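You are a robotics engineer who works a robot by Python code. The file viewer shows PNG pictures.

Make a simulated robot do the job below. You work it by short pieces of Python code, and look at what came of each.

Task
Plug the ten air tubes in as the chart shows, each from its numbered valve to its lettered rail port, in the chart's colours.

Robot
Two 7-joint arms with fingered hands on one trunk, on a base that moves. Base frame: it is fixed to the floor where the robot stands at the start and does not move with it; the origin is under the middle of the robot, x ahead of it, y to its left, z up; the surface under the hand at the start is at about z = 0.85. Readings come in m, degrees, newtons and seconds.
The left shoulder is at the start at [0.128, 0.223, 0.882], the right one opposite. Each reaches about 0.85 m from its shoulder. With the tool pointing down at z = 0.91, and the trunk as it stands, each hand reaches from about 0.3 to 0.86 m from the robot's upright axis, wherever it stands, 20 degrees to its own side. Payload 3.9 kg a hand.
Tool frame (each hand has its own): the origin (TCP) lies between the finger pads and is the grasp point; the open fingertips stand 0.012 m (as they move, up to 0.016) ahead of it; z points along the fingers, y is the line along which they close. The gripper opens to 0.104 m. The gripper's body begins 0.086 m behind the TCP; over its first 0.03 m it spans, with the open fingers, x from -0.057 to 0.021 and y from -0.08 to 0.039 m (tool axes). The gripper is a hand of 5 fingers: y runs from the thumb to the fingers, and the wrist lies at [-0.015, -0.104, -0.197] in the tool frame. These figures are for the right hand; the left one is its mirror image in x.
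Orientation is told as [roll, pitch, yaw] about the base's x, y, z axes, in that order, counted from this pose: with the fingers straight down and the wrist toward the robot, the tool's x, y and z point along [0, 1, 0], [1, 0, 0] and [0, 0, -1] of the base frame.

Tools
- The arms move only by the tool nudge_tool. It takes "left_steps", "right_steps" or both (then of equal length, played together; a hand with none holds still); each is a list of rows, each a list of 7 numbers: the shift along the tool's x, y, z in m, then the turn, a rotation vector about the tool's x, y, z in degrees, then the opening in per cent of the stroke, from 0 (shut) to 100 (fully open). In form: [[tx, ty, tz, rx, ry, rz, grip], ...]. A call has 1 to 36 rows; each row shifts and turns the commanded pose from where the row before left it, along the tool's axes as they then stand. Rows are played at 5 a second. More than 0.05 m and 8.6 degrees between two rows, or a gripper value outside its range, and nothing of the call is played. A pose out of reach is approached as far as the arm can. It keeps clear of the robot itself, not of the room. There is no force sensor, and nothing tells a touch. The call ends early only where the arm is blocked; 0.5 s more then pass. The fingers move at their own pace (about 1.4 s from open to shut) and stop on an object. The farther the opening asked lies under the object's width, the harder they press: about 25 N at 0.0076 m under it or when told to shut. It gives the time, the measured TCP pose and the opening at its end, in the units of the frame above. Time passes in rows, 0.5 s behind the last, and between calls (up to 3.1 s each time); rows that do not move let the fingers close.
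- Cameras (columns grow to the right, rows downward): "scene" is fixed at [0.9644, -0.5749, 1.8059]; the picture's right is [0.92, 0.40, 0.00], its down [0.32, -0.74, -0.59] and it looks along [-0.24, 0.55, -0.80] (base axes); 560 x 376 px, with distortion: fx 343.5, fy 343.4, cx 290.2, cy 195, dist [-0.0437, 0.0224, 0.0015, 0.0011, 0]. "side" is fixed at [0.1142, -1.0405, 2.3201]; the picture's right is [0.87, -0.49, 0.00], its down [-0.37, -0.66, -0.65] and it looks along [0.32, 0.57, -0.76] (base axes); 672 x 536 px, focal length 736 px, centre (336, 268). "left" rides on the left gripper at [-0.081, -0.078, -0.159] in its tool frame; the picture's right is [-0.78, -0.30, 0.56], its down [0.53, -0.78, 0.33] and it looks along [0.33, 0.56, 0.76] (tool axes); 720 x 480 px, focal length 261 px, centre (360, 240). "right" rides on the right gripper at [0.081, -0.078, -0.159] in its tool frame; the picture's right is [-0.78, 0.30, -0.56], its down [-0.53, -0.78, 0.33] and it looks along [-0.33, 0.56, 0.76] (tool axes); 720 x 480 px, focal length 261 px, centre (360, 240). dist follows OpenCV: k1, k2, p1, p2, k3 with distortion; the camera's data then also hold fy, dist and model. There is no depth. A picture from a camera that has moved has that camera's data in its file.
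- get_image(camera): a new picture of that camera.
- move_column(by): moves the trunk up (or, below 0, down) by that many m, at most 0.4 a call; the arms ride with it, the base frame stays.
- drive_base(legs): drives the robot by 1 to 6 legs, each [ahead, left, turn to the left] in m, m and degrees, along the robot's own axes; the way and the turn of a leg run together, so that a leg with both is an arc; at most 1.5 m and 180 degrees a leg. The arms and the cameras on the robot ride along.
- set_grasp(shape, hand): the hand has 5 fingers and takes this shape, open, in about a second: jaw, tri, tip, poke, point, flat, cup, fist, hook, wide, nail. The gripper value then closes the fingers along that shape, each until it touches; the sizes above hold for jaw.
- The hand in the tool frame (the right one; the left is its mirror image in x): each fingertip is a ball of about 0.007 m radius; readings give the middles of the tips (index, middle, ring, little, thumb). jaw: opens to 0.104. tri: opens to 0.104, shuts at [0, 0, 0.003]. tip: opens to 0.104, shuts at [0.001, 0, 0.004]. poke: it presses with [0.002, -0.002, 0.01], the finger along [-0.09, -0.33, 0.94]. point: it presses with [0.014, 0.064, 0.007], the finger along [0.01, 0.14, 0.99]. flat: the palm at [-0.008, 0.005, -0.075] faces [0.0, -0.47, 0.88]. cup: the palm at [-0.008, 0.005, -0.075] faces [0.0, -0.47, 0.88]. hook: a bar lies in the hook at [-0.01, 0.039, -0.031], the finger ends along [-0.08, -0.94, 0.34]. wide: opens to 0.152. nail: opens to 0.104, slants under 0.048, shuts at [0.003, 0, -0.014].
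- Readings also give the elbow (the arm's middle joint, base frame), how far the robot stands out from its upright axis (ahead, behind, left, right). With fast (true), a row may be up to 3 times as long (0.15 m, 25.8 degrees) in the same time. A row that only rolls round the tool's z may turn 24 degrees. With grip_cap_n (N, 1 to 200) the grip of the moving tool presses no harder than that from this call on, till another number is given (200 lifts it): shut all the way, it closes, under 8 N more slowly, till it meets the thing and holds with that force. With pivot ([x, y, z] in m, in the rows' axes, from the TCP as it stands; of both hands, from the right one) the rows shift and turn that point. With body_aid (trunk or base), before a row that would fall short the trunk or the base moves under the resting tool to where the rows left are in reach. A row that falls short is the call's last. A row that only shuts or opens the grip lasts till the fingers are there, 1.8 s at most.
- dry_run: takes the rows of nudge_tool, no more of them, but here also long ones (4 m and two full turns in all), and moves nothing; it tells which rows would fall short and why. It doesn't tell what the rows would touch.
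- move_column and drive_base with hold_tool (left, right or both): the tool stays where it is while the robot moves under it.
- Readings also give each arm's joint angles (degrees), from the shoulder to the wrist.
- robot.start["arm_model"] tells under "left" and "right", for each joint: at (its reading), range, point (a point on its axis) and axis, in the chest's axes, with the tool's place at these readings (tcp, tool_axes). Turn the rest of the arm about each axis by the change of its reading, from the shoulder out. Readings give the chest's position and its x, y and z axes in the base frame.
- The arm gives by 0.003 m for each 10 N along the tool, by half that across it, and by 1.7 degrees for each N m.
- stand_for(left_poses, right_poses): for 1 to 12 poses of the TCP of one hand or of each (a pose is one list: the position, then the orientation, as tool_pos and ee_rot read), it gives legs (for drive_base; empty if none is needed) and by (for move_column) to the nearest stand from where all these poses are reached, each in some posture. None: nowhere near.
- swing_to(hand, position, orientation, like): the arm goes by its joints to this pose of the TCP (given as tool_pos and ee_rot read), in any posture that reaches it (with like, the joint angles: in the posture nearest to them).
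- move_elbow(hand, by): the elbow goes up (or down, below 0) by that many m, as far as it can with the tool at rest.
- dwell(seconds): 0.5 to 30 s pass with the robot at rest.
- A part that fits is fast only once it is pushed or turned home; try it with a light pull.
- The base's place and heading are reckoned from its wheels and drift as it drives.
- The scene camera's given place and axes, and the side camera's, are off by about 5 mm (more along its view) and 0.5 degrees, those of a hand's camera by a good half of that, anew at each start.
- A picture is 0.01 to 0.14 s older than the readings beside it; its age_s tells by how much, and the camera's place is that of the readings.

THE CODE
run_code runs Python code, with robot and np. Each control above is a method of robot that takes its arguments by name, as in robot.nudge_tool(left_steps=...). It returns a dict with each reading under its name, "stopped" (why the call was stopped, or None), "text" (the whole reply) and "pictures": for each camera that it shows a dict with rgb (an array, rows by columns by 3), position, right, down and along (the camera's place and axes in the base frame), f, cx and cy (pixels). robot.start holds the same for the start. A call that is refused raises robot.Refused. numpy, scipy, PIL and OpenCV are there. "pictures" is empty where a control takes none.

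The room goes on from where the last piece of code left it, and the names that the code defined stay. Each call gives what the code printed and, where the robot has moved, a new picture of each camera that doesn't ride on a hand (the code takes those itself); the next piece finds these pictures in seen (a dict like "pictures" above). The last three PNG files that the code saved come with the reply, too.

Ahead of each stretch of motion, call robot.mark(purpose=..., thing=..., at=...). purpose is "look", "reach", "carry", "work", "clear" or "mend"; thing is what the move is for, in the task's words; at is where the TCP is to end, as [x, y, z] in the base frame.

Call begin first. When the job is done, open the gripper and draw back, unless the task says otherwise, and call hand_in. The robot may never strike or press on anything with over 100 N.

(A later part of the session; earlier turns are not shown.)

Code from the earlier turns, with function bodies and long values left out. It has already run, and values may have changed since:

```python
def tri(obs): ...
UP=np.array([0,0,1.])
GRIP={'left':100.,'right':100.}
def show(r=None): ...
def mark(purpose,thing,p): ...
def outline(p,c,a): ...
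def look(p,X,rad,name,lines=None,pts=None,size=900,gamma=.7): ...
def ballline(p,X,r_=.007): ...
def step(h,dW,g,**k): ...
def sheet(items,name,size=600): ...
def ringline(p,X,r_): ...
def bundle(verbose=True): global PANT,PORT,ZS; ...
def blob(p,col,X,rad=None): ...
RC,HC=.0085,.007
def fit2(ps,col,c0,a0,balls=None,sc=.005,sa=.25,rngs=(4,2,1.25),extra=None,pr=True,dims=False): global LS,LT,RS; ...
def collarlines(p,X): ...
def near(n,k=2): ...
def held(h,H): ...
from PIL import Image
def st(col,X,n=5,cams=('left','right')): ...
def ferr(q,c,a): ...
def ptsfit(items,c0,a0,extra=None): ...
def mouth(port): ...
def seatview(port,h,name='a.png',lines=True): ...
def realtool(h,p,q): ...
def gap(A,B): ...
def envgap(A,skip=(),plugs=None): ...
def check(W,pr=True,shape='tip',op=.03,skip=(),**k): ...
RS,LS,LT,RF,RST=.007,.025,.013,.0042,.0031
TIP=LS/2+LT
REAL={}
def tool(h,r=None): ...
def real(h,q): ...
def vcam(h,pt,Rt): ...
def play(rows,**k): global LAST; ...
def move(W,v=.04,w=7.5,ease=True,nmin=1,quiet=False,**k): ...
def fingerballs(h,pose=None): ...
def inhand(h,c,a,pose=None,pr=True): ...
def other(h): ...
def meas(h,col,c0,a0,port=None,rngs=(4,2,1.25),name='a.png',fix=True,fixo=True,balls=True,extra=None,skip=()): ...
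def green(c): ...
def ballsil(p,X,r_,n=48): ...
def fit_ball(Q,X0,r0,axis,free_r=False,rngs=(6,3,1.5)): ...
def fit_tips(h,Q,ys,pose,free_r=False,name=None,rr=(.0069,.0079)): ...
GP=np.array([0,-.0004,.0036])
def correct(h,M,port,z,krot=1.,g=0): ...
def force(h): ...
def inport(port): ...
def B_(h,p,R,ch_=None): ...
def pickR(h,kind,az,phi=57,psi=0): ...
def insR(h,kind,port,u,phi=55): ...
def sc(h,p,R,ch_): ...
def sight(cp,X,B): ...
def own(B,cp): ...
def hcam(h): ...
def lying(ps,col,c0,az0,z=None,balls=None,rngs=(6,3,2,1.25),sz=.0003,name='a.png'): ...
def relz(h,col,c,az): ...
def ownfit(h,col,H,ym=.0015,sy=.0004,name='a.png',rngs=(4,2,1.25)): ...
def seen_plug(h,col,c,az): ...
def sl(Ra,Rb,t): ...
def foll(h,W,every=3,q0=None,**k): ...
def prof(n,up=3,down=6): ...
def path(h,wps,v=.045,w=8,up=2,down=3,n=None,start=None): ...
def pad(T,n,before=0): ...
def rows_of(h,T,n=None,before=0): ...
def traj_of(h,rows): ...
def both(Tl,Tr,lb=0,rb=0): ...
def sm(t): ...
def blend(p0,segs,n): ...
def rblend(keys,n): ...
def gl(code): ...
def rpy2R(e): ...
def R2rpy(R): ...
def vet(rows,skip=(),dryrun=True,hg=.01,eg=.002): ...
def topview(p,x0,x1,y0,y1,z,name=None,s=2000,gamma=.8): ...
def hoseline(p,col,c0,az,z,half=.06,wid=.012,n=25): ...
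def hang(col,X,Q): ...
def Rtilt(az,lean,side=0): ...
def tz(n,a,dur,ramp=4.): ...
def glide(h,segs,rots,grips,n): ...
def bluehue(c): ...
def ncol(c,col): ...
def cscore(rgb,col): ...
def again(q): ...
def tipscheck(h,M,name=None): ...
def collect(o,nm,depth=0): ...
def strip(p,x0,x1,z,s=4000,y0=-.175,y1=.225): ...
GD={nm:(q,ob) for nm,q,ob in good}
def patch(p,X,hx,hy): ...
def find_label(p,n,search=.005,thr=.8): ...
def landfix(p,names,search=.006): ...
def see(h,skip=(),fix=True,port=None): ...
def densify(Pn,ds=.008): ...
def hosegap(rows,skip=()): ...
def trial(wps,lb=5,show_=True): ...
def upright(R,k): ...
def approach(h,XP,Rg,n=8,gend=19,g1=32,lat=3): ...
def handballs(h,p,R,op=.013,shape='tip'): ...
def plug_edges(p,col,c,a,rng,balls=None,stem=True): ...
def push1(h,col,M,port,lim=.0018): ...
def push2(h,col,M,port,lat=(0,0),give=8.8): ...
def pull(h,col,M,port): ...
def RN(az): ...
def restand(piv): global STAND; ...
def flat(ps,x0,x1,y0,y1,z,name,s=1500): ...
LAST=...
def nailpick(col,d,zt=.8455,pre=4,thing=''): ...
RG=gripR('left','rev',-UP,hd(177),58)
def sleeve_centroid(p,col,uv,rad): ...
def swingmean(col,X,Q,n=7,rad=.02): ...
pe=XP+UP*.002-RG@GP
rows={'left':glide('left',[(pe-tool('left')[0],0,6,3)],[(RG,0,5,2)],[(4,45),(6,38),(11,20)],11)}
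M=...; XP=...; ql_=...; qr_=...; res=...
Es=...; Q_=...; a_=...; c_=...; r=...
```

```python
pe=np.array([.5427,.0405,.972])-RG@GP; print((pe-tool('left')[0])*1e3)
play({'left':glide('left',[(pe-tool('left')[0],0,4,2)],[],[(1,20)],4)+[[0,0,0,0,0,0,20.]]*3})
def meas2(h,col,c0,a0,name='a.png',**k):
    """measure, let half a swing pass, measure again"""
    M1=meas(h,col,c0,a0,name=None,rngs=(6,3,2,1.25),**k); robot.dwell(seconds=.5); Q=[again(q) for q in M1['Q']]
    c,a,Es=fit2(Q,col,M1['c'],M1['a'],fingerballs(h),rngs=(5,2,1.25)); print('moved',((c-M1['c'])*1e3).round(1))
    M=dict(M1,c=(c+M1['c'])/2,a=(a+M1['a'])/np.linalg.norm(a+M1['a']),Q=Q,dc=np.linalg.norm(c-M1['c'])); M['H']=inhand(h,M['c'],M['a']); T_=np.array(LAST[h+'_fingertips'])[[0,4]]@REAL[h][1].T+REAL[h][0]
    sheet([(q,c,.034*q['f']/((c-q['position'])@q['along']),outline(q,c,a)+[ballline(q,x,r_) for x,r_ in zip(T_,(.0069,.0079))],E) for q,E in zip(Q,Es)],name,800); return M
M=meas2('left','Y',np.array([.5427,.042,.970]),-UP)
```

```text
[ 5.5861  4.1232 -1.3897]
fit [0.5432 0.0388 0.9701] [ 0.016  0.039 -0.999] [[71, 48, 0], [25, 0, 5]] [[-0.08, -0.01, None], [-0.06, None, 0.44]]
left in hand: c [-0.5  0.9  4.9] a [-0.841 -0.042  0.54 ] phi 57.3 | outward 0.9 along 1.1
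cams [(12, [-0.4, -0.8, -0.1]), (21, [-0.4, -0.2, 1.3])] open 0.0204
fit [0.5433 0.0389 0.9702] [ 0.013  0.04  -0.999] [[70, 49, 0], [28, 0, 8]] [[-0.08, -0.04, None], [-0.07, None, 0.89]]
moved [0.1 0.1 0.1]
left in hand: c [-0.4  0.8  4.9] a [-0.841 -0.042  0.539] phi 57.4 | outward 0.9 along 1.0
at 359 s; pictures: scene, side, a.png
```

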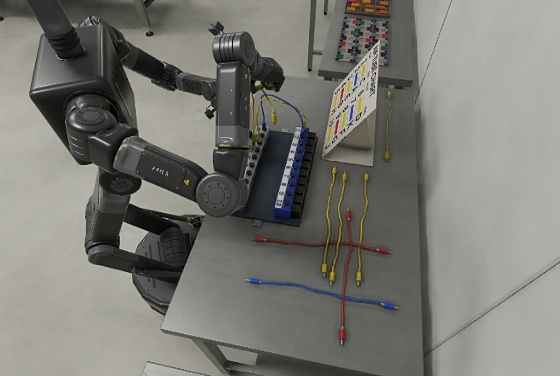

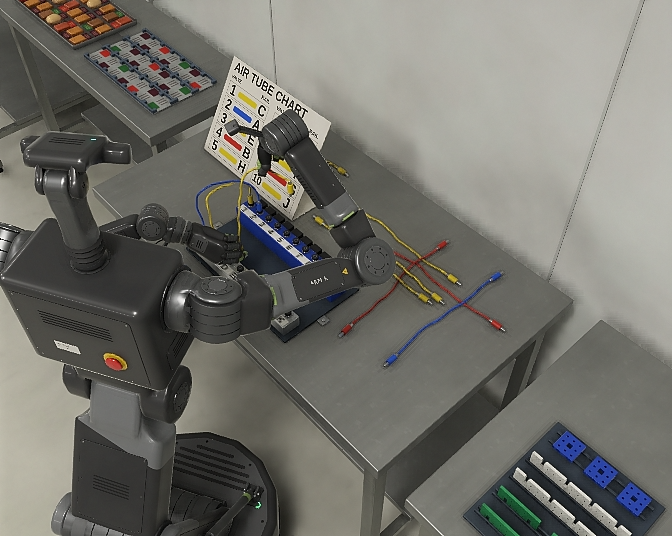

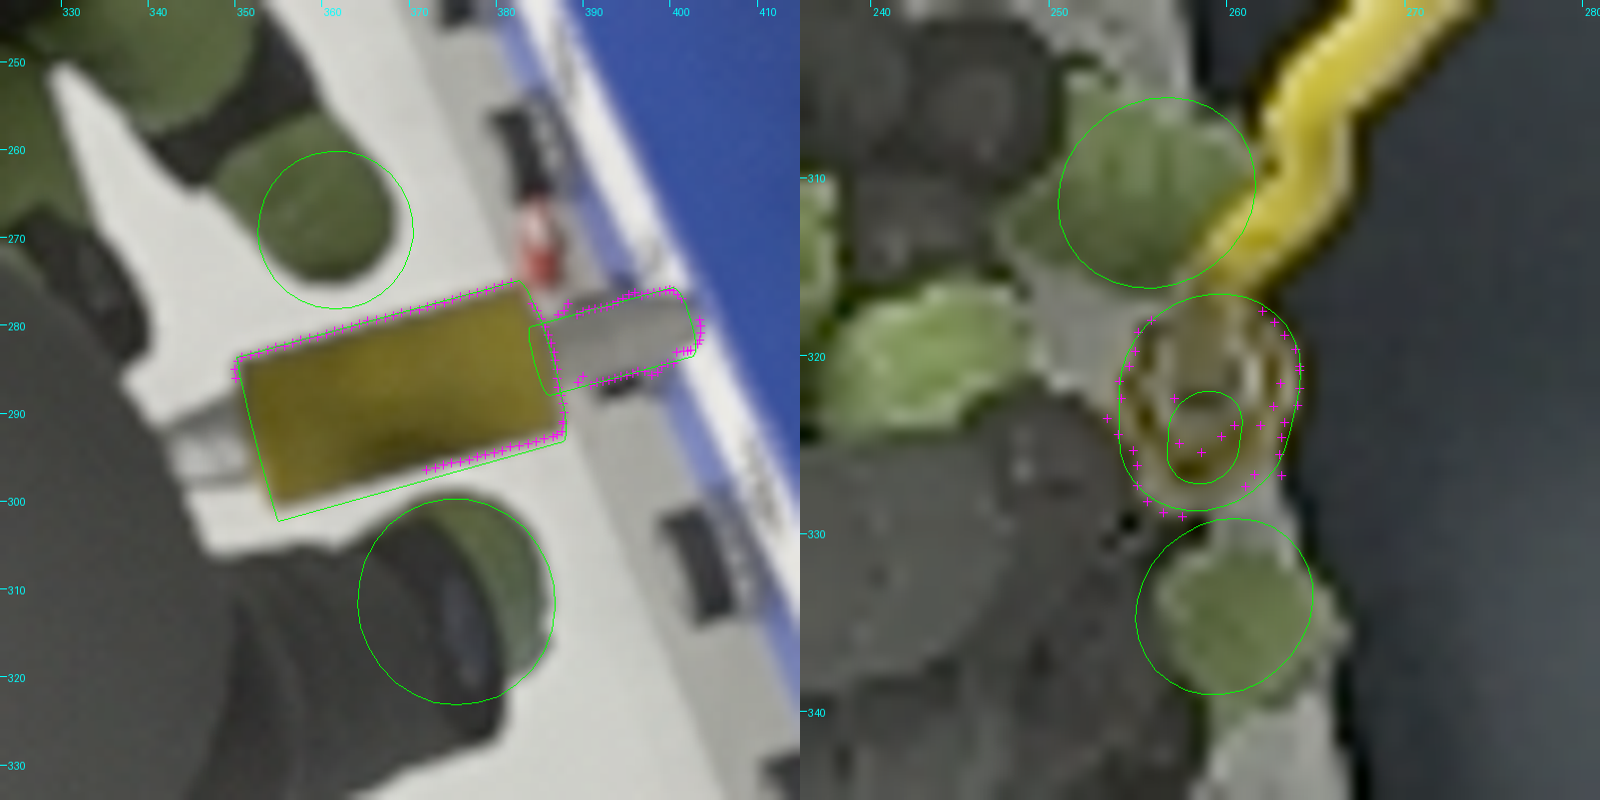

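```python
def close_on(h,col,M,out0=0.,al0=.0015,name='b.png'):
    pt,Rt=M['pose']; nn=np.cross(M['a'],Rt[:,1]); nn/=np.linalg.norm(nn); nn*=np.sign(nn@Rt[:,2]); v=M['c']-(pt+Rt@GP)
    dW=nn*(v@nn-out0)+M['a']*(v@M['a']-al0)+Rt[:,1]*(v@Rt[:,1]-.0006)*.8; g=GRIP[h]; print('shift',(dW*1e3).round(1))
    play({h:[step(h,dW,g)]+([step(h,(0,0,0),g)] if np.linalg.norm(dW)>.0015 else [])+[step(h,(0,0,0),0)]},grip_cap_n=12)
    M2=meas(h,col,M['c'],M['a'],name=name); print('plug moved',((M2['c']-M['c'])*1e3).round(1)); return M2
def gripok(M): 
    ct,at=M['H']; n=np.cross(at,[0,1,0]); n/=np.linalg.norm(n); return abs((ct-GP)@n)<.0022 and abs((ct-GP)@at)<.005
M=close_on('left','Y',M)
pe,Re,_=correct('left',M,'E',.004); d=pe-tool('left')[0]; n=5
rows={'left':glide('left',[((d[0],d[1],0),0,3.5,1.5),((0,0,d[2]),0,5,2)],[(Re,0,4,2)],[],n),'right':glide('right',[((0,0,-.052),0,5,2.5)],[],[],n)}
if gripok(M) and vet(rows) and hosegap(rows)>0:
    mark('carry','yellow tube, plug for port E',pe); play(rows); M=meas('left','Y',*held('left',M['H']),port='E')
```

```text
shift [ 0.9 -0.6  0.5]
fit [0.542  0.0374 0.9702] [ 0.043  0.029 -0.999] [[61, 49, 0], [14, 0, 6]] [[-0.2, 0.02, None], [-0.16, None, 0.25]]
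left in hand: c [-2.4  2.2  3. ] a [-0.825 -0.032  0.564] phi 55.6 | outward -1.9 along 1.6
cams [(13, [-0.6, -1.4, -0.6]), (21, [-0.2, -0.3, 1.3])] open 0.012
plug moved [-1.3 -1.5  0.1]
5 rows; hands gap 0.164 at 4 env {'left': (0.024, 4), 'right': (0.252, 4)}
  left margin 31.0 joint 4 jump 2.0 min|q6| 41.0 err 0.0002 end [28, 27, -54, 108, 64, -41, -94] row max 0.013 1.1
  right margin 18.0 joint 6 jump 3.0 min|q6| 91.0 err 0.0 end [64, 44, -37, 118, 72, -91, 43] row max 0.019 0.0
  hoses {'left': (0.043, 4, '1'), 'right': (0.175, 4, '2')}
fit [0.5363 0.0435 0.9311] [ 0.015 -0.012 -1.   ] [[66, 51, 0], [10, 0, 7]] [[-0.03, 0.12, None], [0.06, None, 0.02]]
left in hand: c [-2.5  2.7  3.1] a [-0.818 -0.018  0.575] phi 54.9 | outward -1.8 along 1.7
tip - port [-0.3 -0.9  3.5] tilt 1.1 cams [(6, [-1.0, -1.5, -0.4]), (22, [0.8, -0.4, 0.4])] open 0.0139
at 362 s; pictures: scene, side, b.png, a.png
```

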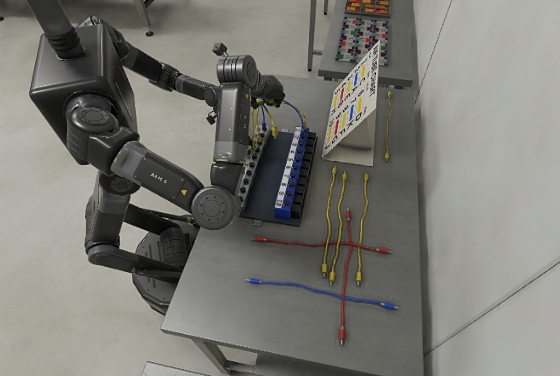

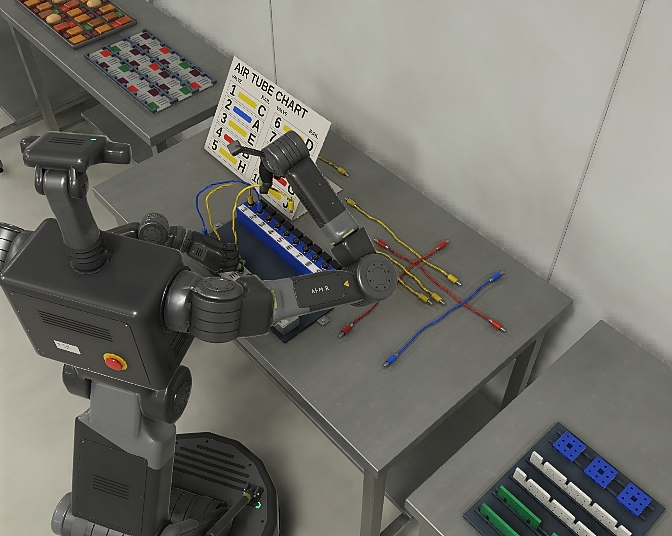

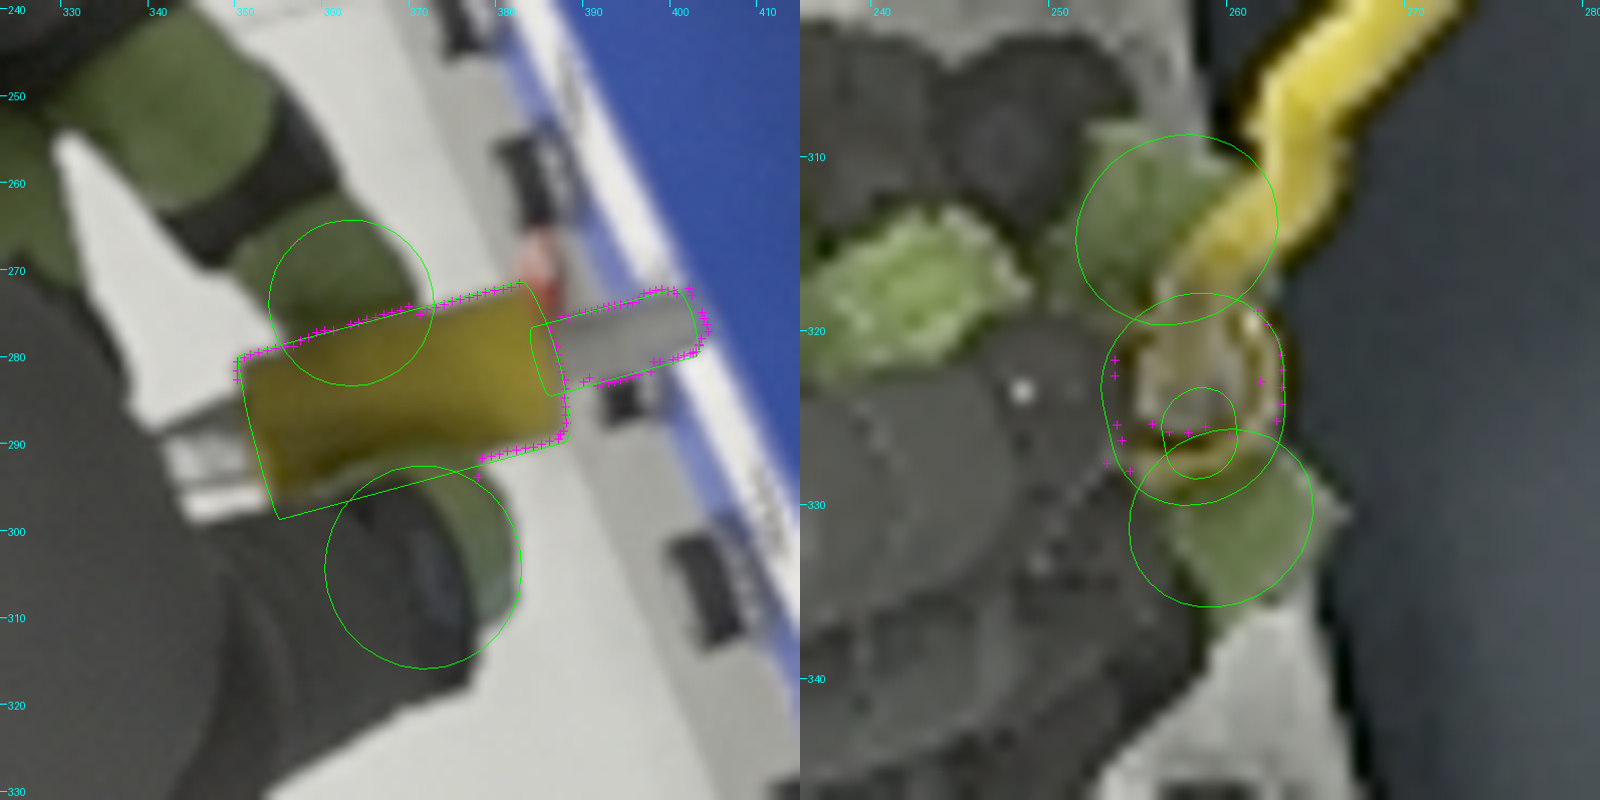

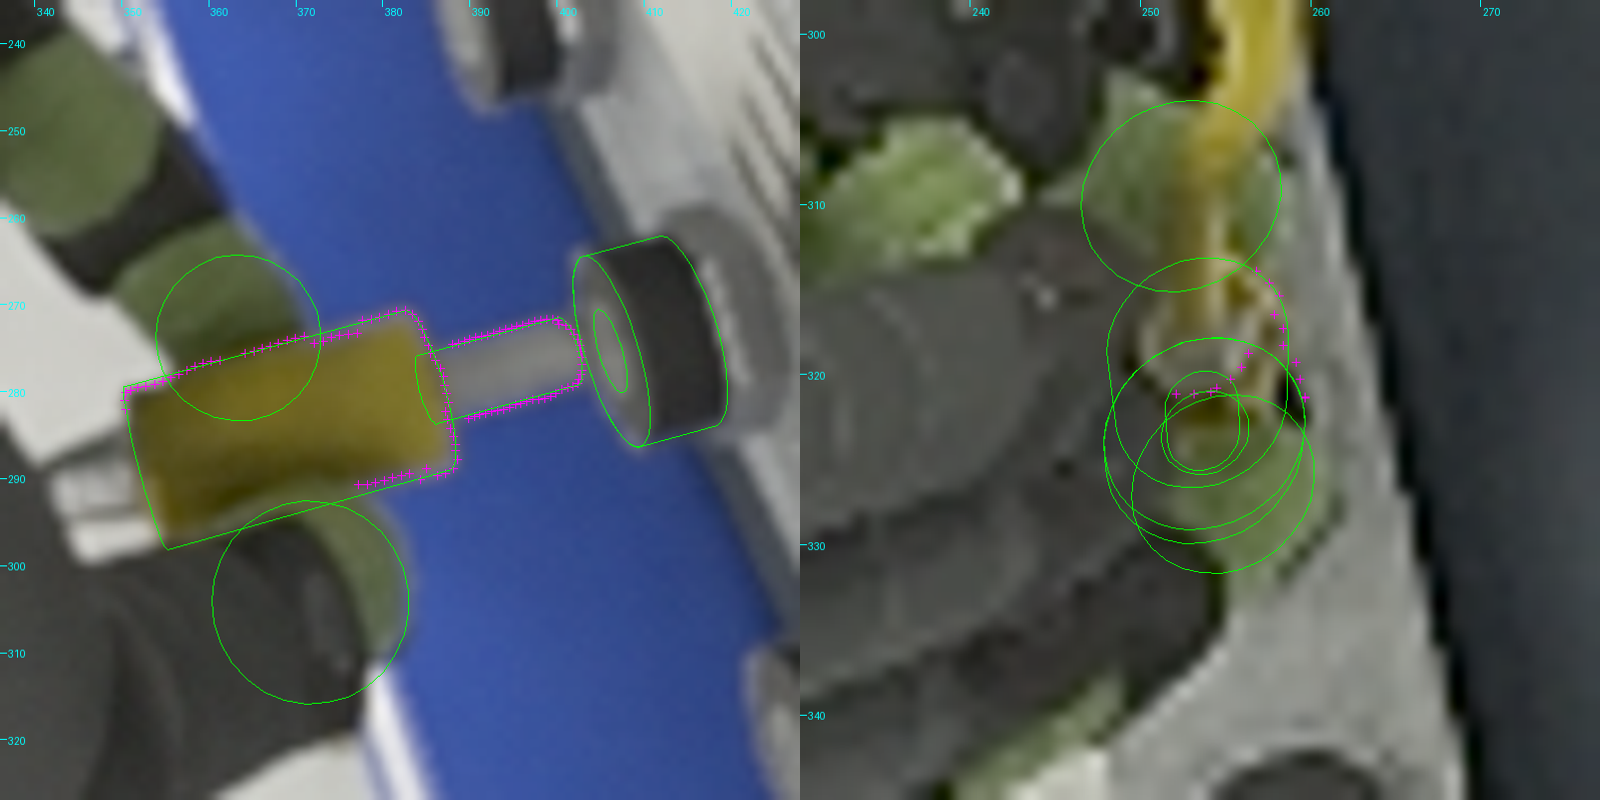

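```python
def fine(h,col,M,port,krot=.6,z=.0016):
    pe,Re,_=correct(h,M,port,z,krot=krot); move({h:[(pe,Re,0)]},nmin=2,quiet=True,grip_cap_n=25)
    return meas(h,col,*held(h,M['H']),port=port,name='b.png')
M=fine('left','Y',M,'E')
if gripok(M): M=push1('left','Y',M,'E',lim=.0015)
```

```text
fit [0.5378 0.0438 0.9293] [-0.043 -0.007 -0.999] [[61, 51, 0], [11, 0, 3]] [[0.05, 0.11, None], [-0.07, None, 0.21]]
left in hand: c [-2.7  2.9  3.5] a [-0.846 -0.022  0.533] phi 57.8 | outward -1.5 along 2.1
tip - port [-0.4 -0.4  1.7] tilt 2.5 cams [(7, [0.7, -1.8, -0.2]), (22, [0.8, -0.4, 0.4])] open 0.0122
fit [0.5385 0.0419 0.9243] [-0.059  0.128 -0.99 ] [[29, 27, 0], [8, 0, 1]] [[0.09, 0.09, None], [0.0, None, 0.75]]
left in hand: c [-1.8  4.2  2.3] a [-0.85  -0.156  0.503] phi 59.4 | outward -2.1 along 0.2
tip - port [-0.1  1.1 -3. ] tilt 8.1 cams [(5, [-1.9, -0.6, 0.1]), (24, [-0.1, 0.4, 0.9])] open 0.0106
give [ 1.  -1.1  5.3] turn [-0.03 -0.28  0.14]
at 366 s; pictures: scene, side, b.png, a.png
```

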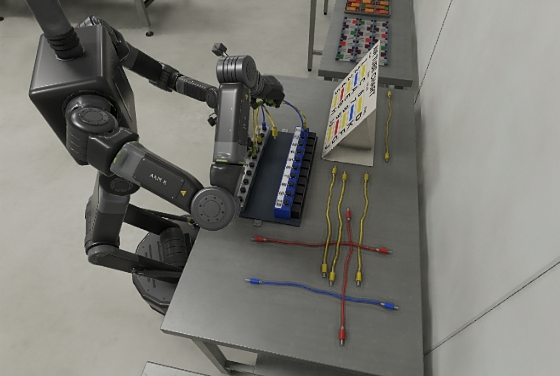

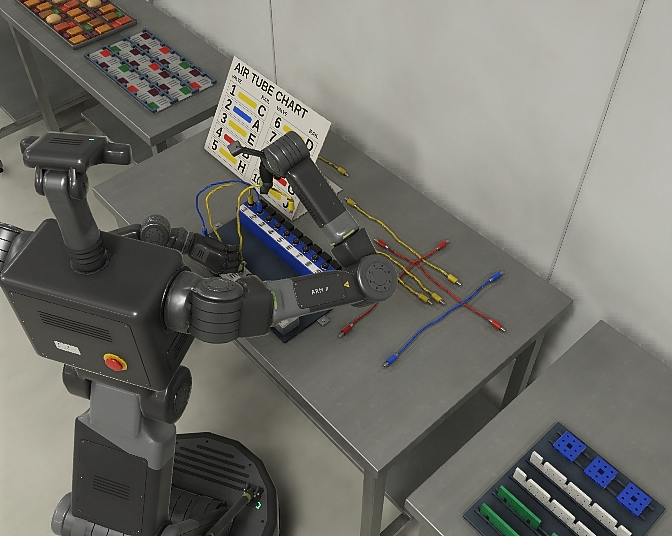

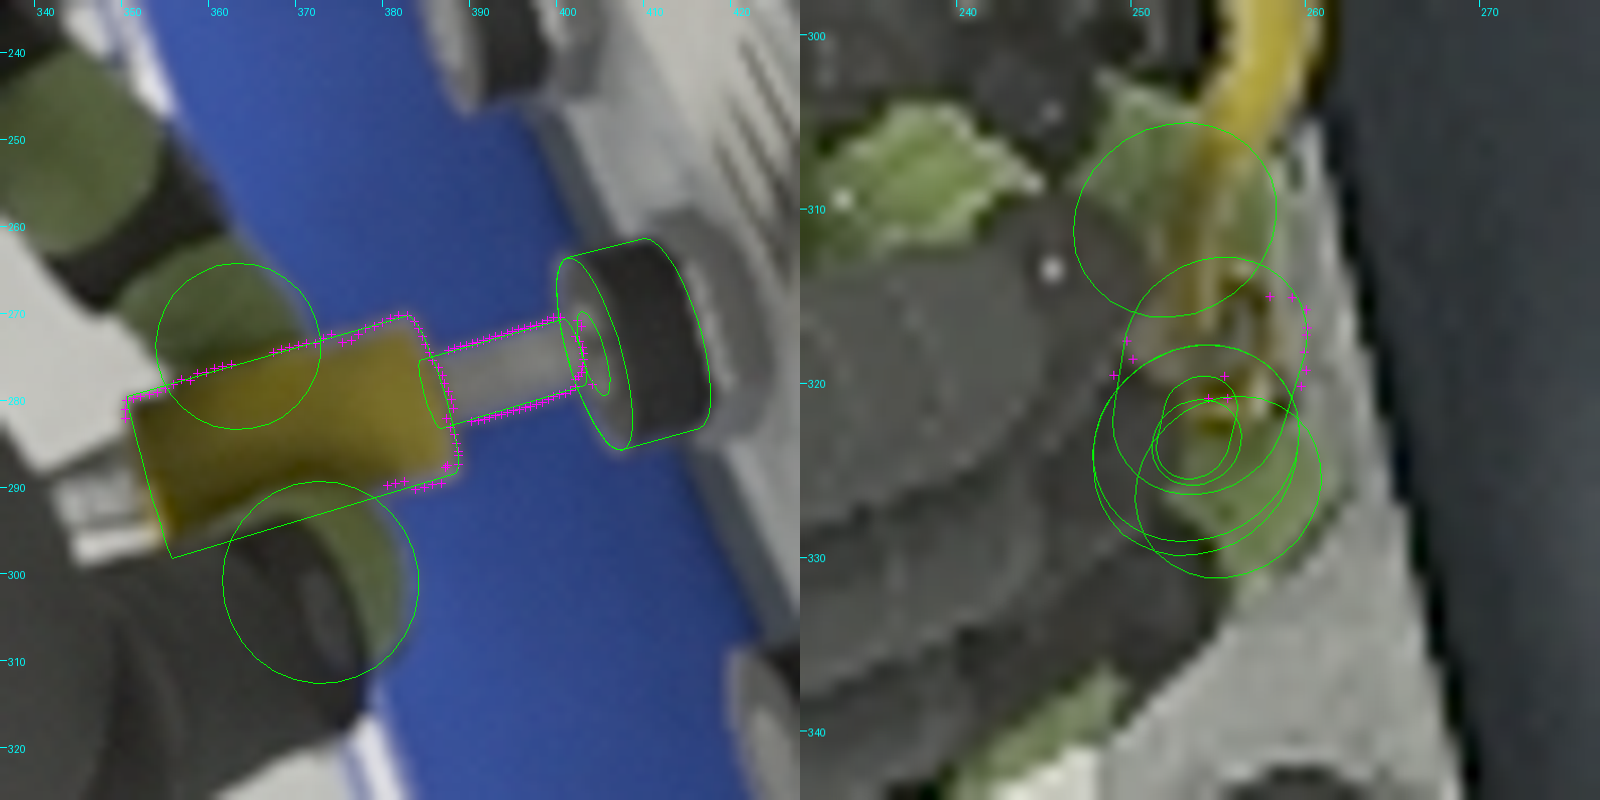

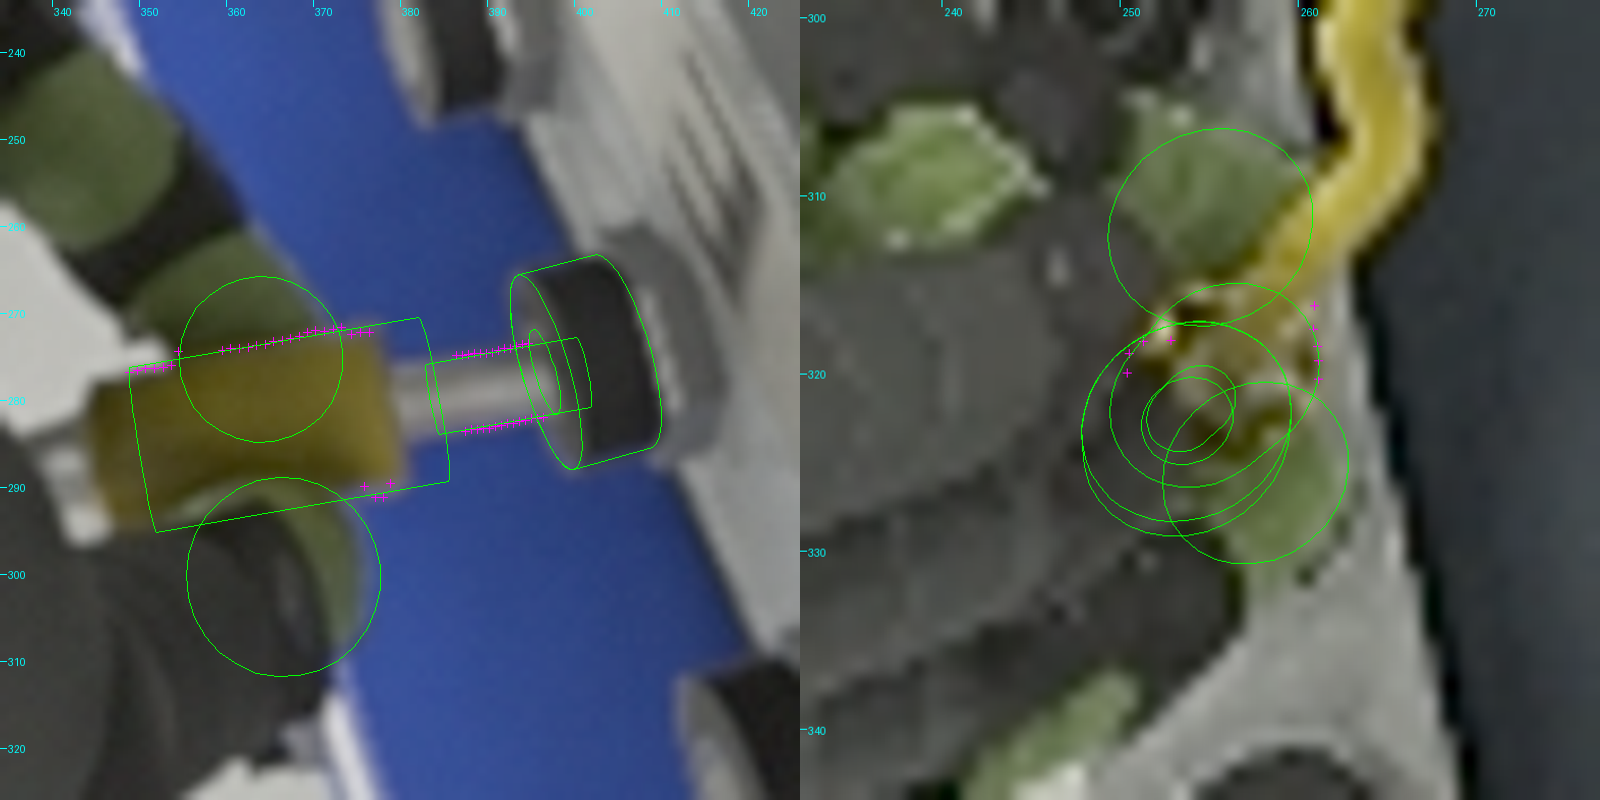

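```python
Q_=M['Q']; print(RS,RST,LS,LT,RC,HC,PORT['E'])
c_,a_,Es=fit2(Q_,'Y',M['c']+UP*.003,M['a'],fingerballs('left'),rngs=(3,2,1.25)); print(((c_+a_*TIP-PORT['E'])*1e3).round(1)); inhand('left',c_,a_)
tip=c_+a_*TIP
a1=look(Q_[0],PORT['E']+UP*.004,20,None,size=900,gamma=.6); a2=look(Q_[0],PORT['E']+UP*.004,20,None,size=900,gamma=.6,lines=outline(Q_[0],c_,a_)+collarlines(Q_[0],PORT['E']))
W_=Image.new('RGB',(1800,900)); W_.paste(a1,(0,0)); W_.paste(a2,(900,0)); W_.save('a.png')
sheet([(q,c_,.034*q['f']/((c_-q['position'])@q['along']),outline(q,c_,a_),E) for q,E in zip(Q_,Es)],'b.png',800)
# a free port, close up
look(GD['qR'][0],PORT['K'],22,'c.png',size=800,gamma=.5,lines=[ringline(GD['qR'][0],PORT['K'],RST)])
```

```text
0.007 0.0031 0.025 0.013 0.0085 0.007 [0.5371 0.044  0.9021]
fit [0.5374 0.0423 0.9278] [-0.123  0.147 -0.981] [[59, 59, 0], [6, 0, 0]] [[0.04, 0.07, None], [-0.03, None, None]]
[-2.8  2.1  0.6]
left in hand: c [ 0.5  3.8 -0.5] a [-0.879 -0.172  0.444] phi 63.2 | outward -3.5 along -3.0
at 366 s; pictures: a.png, b.png, c.png
```

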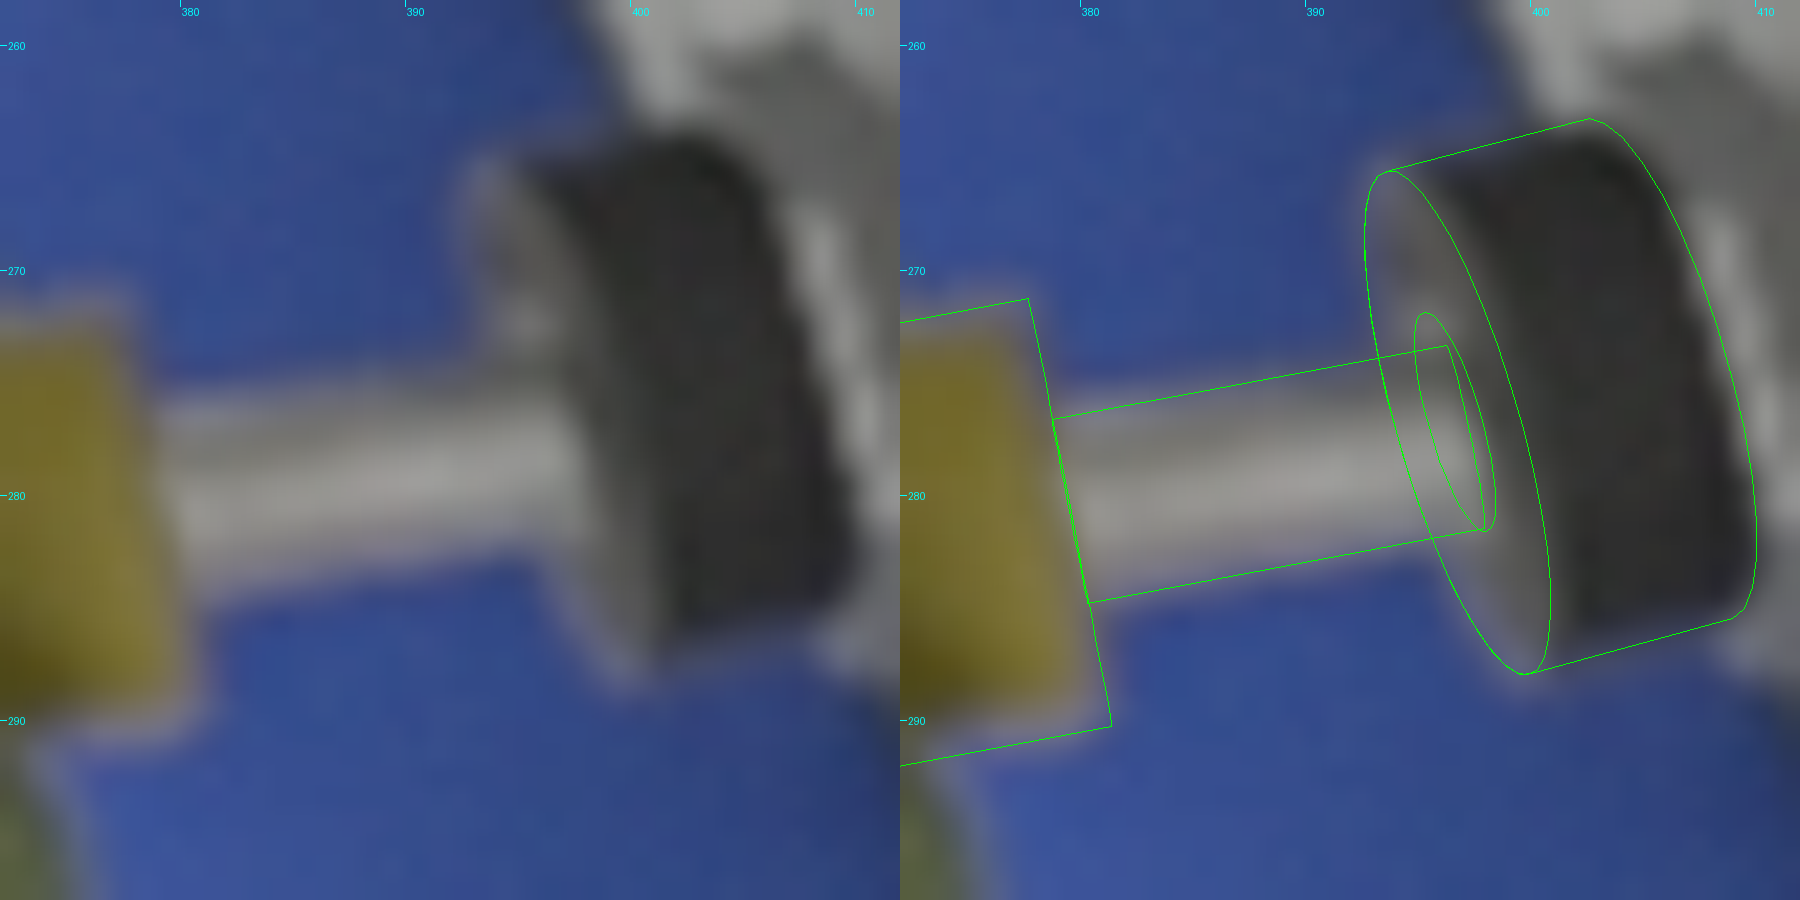

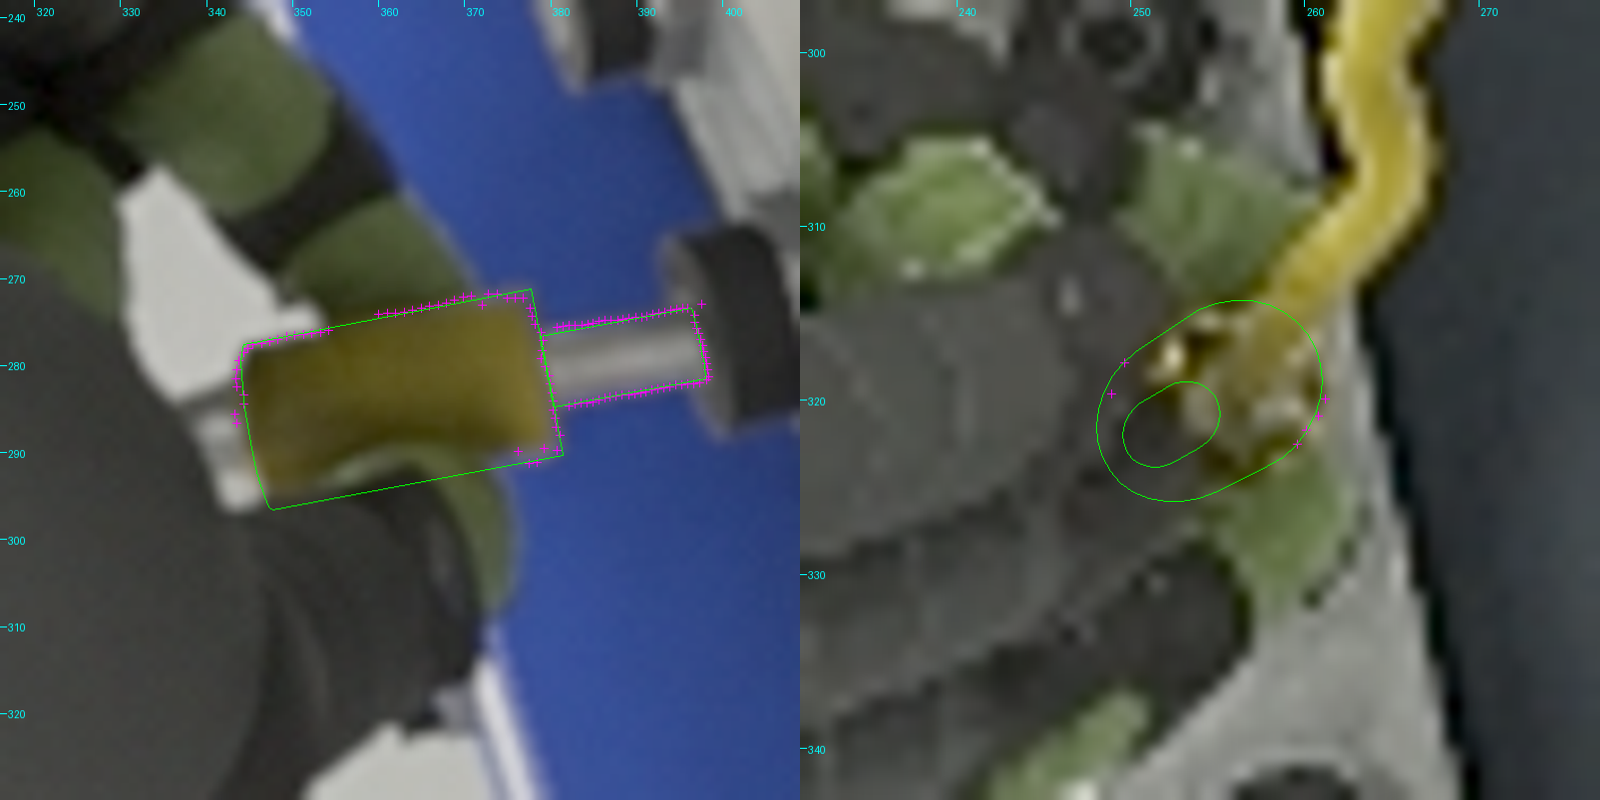

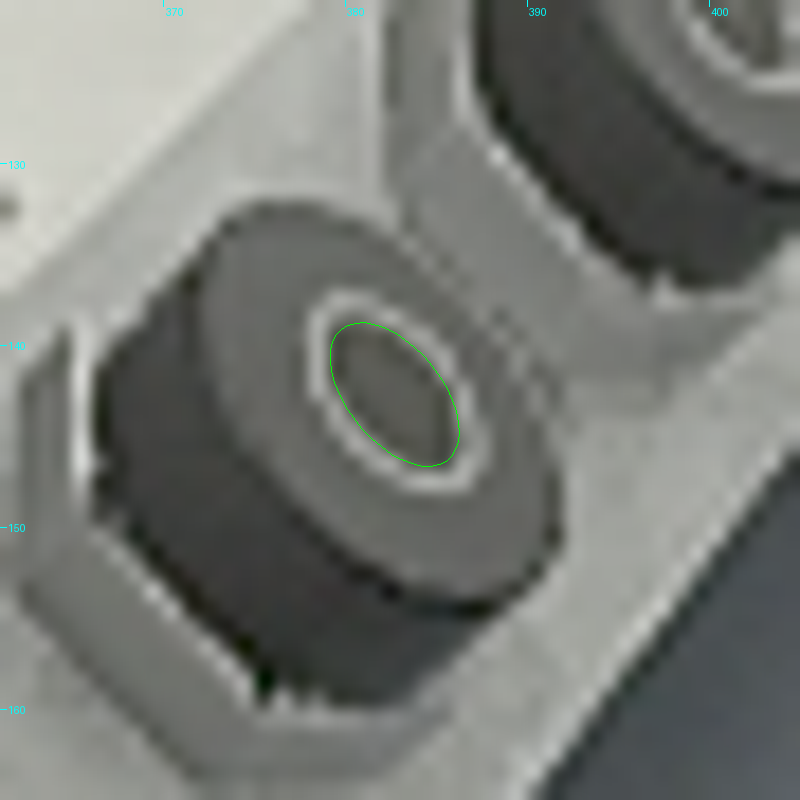

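```python
RVIEW=Rtilt(155,42); VOFF=np.array([.18,-.075,.175]); pe=PORT['E']+VOFF; n=8; d=pe-tool('right')[0]
rl=[step('left',(0,0,z),0) for z in(.005,.005,.003)]
rows={'right':glide('right',[((d[0],d[1],0),0,8,3),((0,0,d[2]),0,7,3)],[(RVIEW,0,8,2)],[],n),'left':rl+[[0,0,0,0,0,0,0.]]*5}
if vet(rows) and hosegap(rows)>0:
    mark('mend','yellow tube, plug for port E',tool('left')[0]+UP*.013); play(rows)
    M=meas('left','Y',PORT['E']+UP*.029+[0,0,0],-UP,port='E',rngs=(7,4,2,1.25))
    Image.fromarray(M['Q'][1]['rgb']).resize((1440,960),Image.LANCZOS).save('b.png')
```

```text
8 rows; hands gap 0.161 at 2 env {'right': (0.143, 6), 'left': (0.015, 0)}
  right margin 24.0 joint 6 jump 10.0 min|q6| 79.0 err 0.0001 end [54, 39, -30, 68, 99, -85, -7] row max 0.035 5.1
  left margin 37.0 joint 4 jump 1.0 min|q6| 39.0 err 0.0 end [29, 27, -55, 107, 65, -40, -94] row max 0.005 0.0
  hoses {'right': (0.157, 3, '2'), 'left': (0.042, 0, '1')}
fit [0.5357 0.0437 0.9313] [-0.136 -0.12  -0.983] [[65, 54, 0], [27, 4, 10]] [[-0.08, 0.11, None], [-0.23, 0.81, 0.2]]
left in hand: c [-2.7  3.6  1.1] a [-0.883  0.1    0.458] phi 62.6 | outward -3.5 along 1.6
tip - port [-4.8 -3.4  4.1] tilt 10.5 cams [(8, [-0.1, -0.8, 0.8]), (24, [1.7, 0.0, 1.2])] open 0.0116
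at 369 s; pictures: scene, side, a.png, b.png
```

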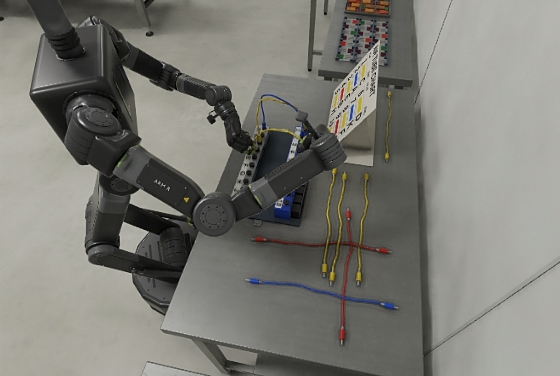

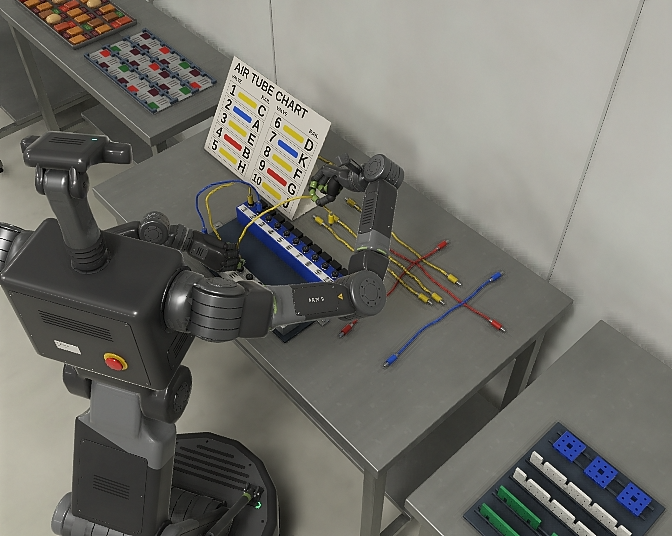

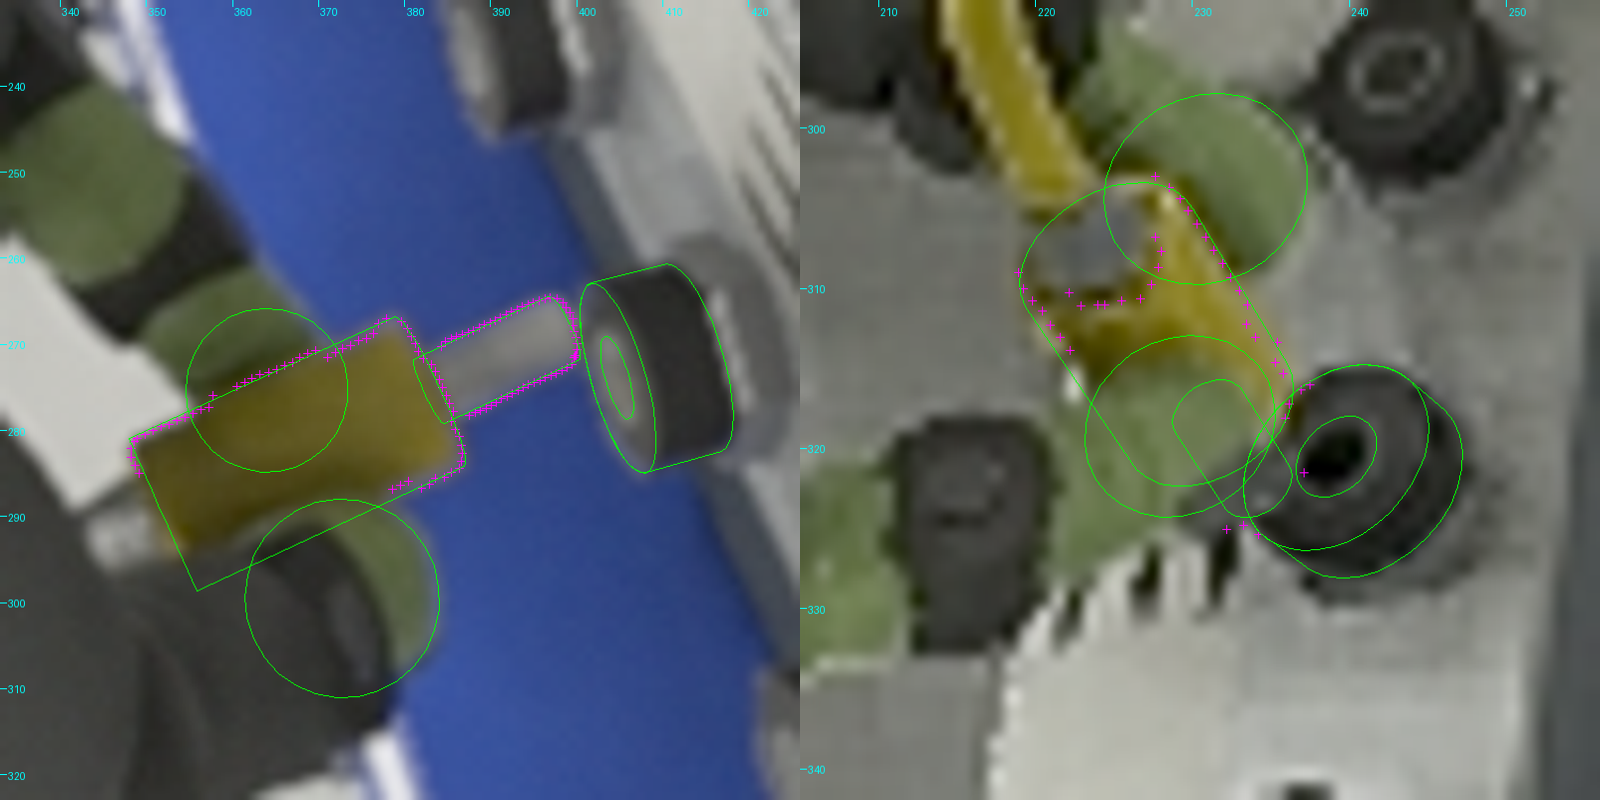

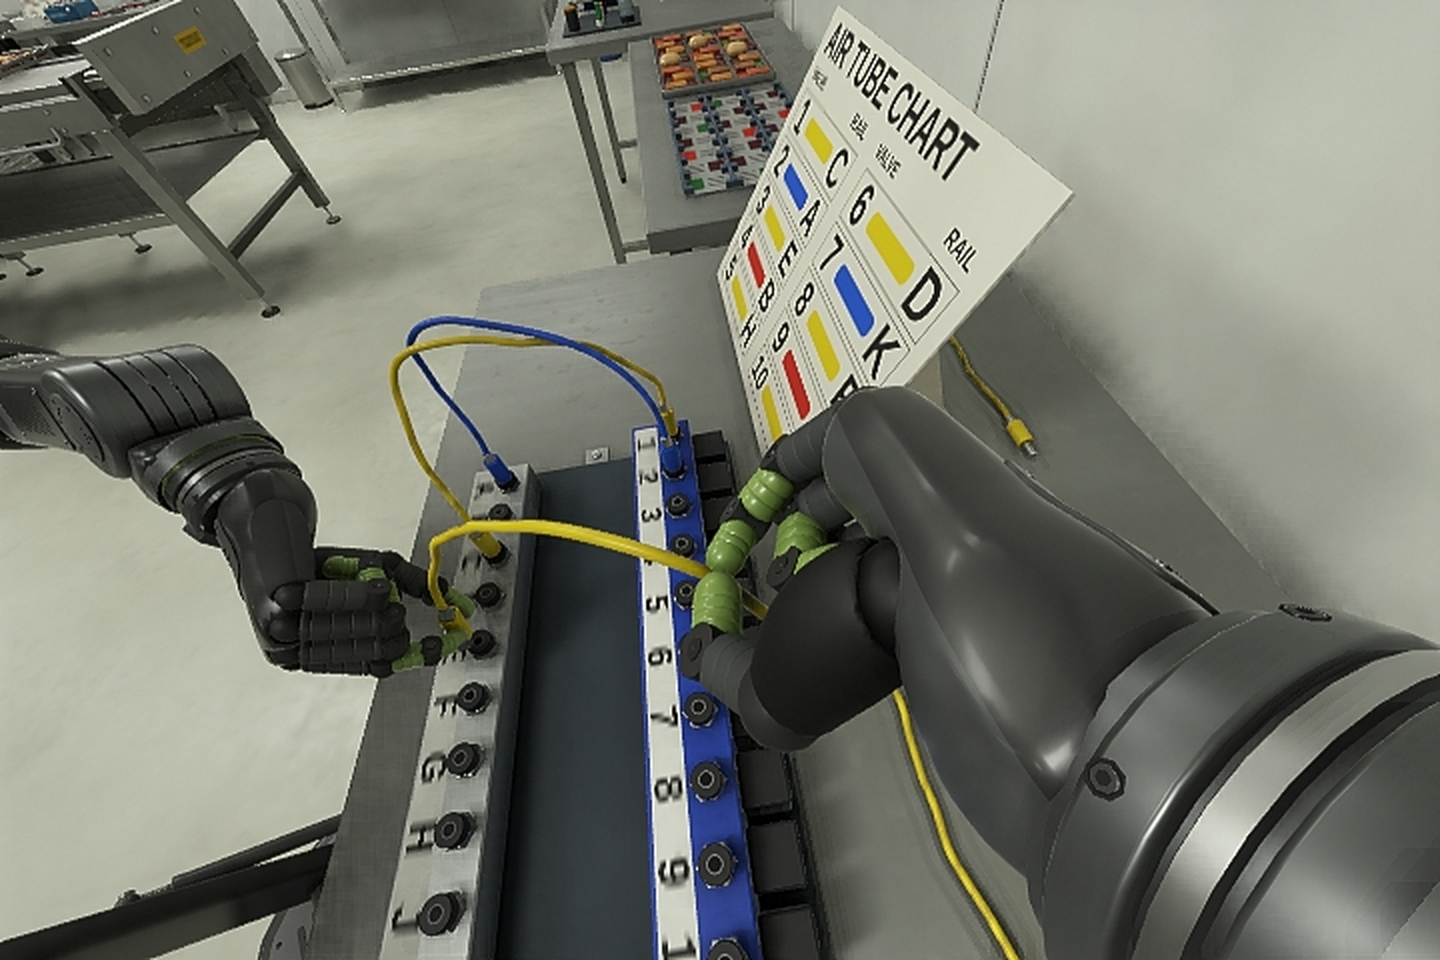

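```python
pe,Re,_=correct('left',M,'E',.0025,krot=1.)
rows={'left':glide('left',[(pe-tool('left')[0],0,4,2)],[(Re,0,4,2)],[],4)}
if vet(rows):
    play(rows); M=meas('left','Y',*held('left',M['H']),port='E',rngs=(5,3,2,1.25))
    def closeup(M,port,name='b.png',mm=.016):
        ims=[]
        for q in M['Q']:
            rad=mm*q['f']/((PORT[port]-q['position'])@q['along']); ims+=[look(q,PORT[port]+UP*.005,rad,None,size=600,gamma=.55).resize((600,600)),look(q,PORT[port]+UP*.005,rad,None,size=600,gamma=.55,lines=outline(q,M['c'],M['a'])+collarlines(q,PORT[port])).resize((600,600))]
        W_=Image.new('RGB',(1200,1200))
        for k,i in enumerate(ims): W_.paste(i,(k%2*600,k//2*600))
        W_.save(name)
    closeup(M,'E')
```

```text
4 rows; hands gap 0.198 at 0 env {'left': (0.021, 3)}
  left margin 34.0 joint 4 jump 4.0 min|q6| 37.0 err 0.0001 end [26, 28, -56, 110, 54, -37, -96] row max 0.0 3.9
fit [0.5359 0.0456 0.9305] [ 0.022 -0.025 -0.999] [[63, 53, 0], [30, 0, 10]] [[-0.1, 0.22, None], [-0.08, None, -0.1]]
left in hand: c [-3.4  2.   0.3] a [-0.869  0.121  0.48 ] phi 61.1 | outward -4.5 along 1.6
tip - port [-0.6  0.9  2.9] tilt 1.9 cams [(6, [-0.0, -0.4, 0.7]), (24, [1.8, 0.1, 1.2])] open 0.0123
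at 372 s; pictures: scene, side, a.png, b.png
```

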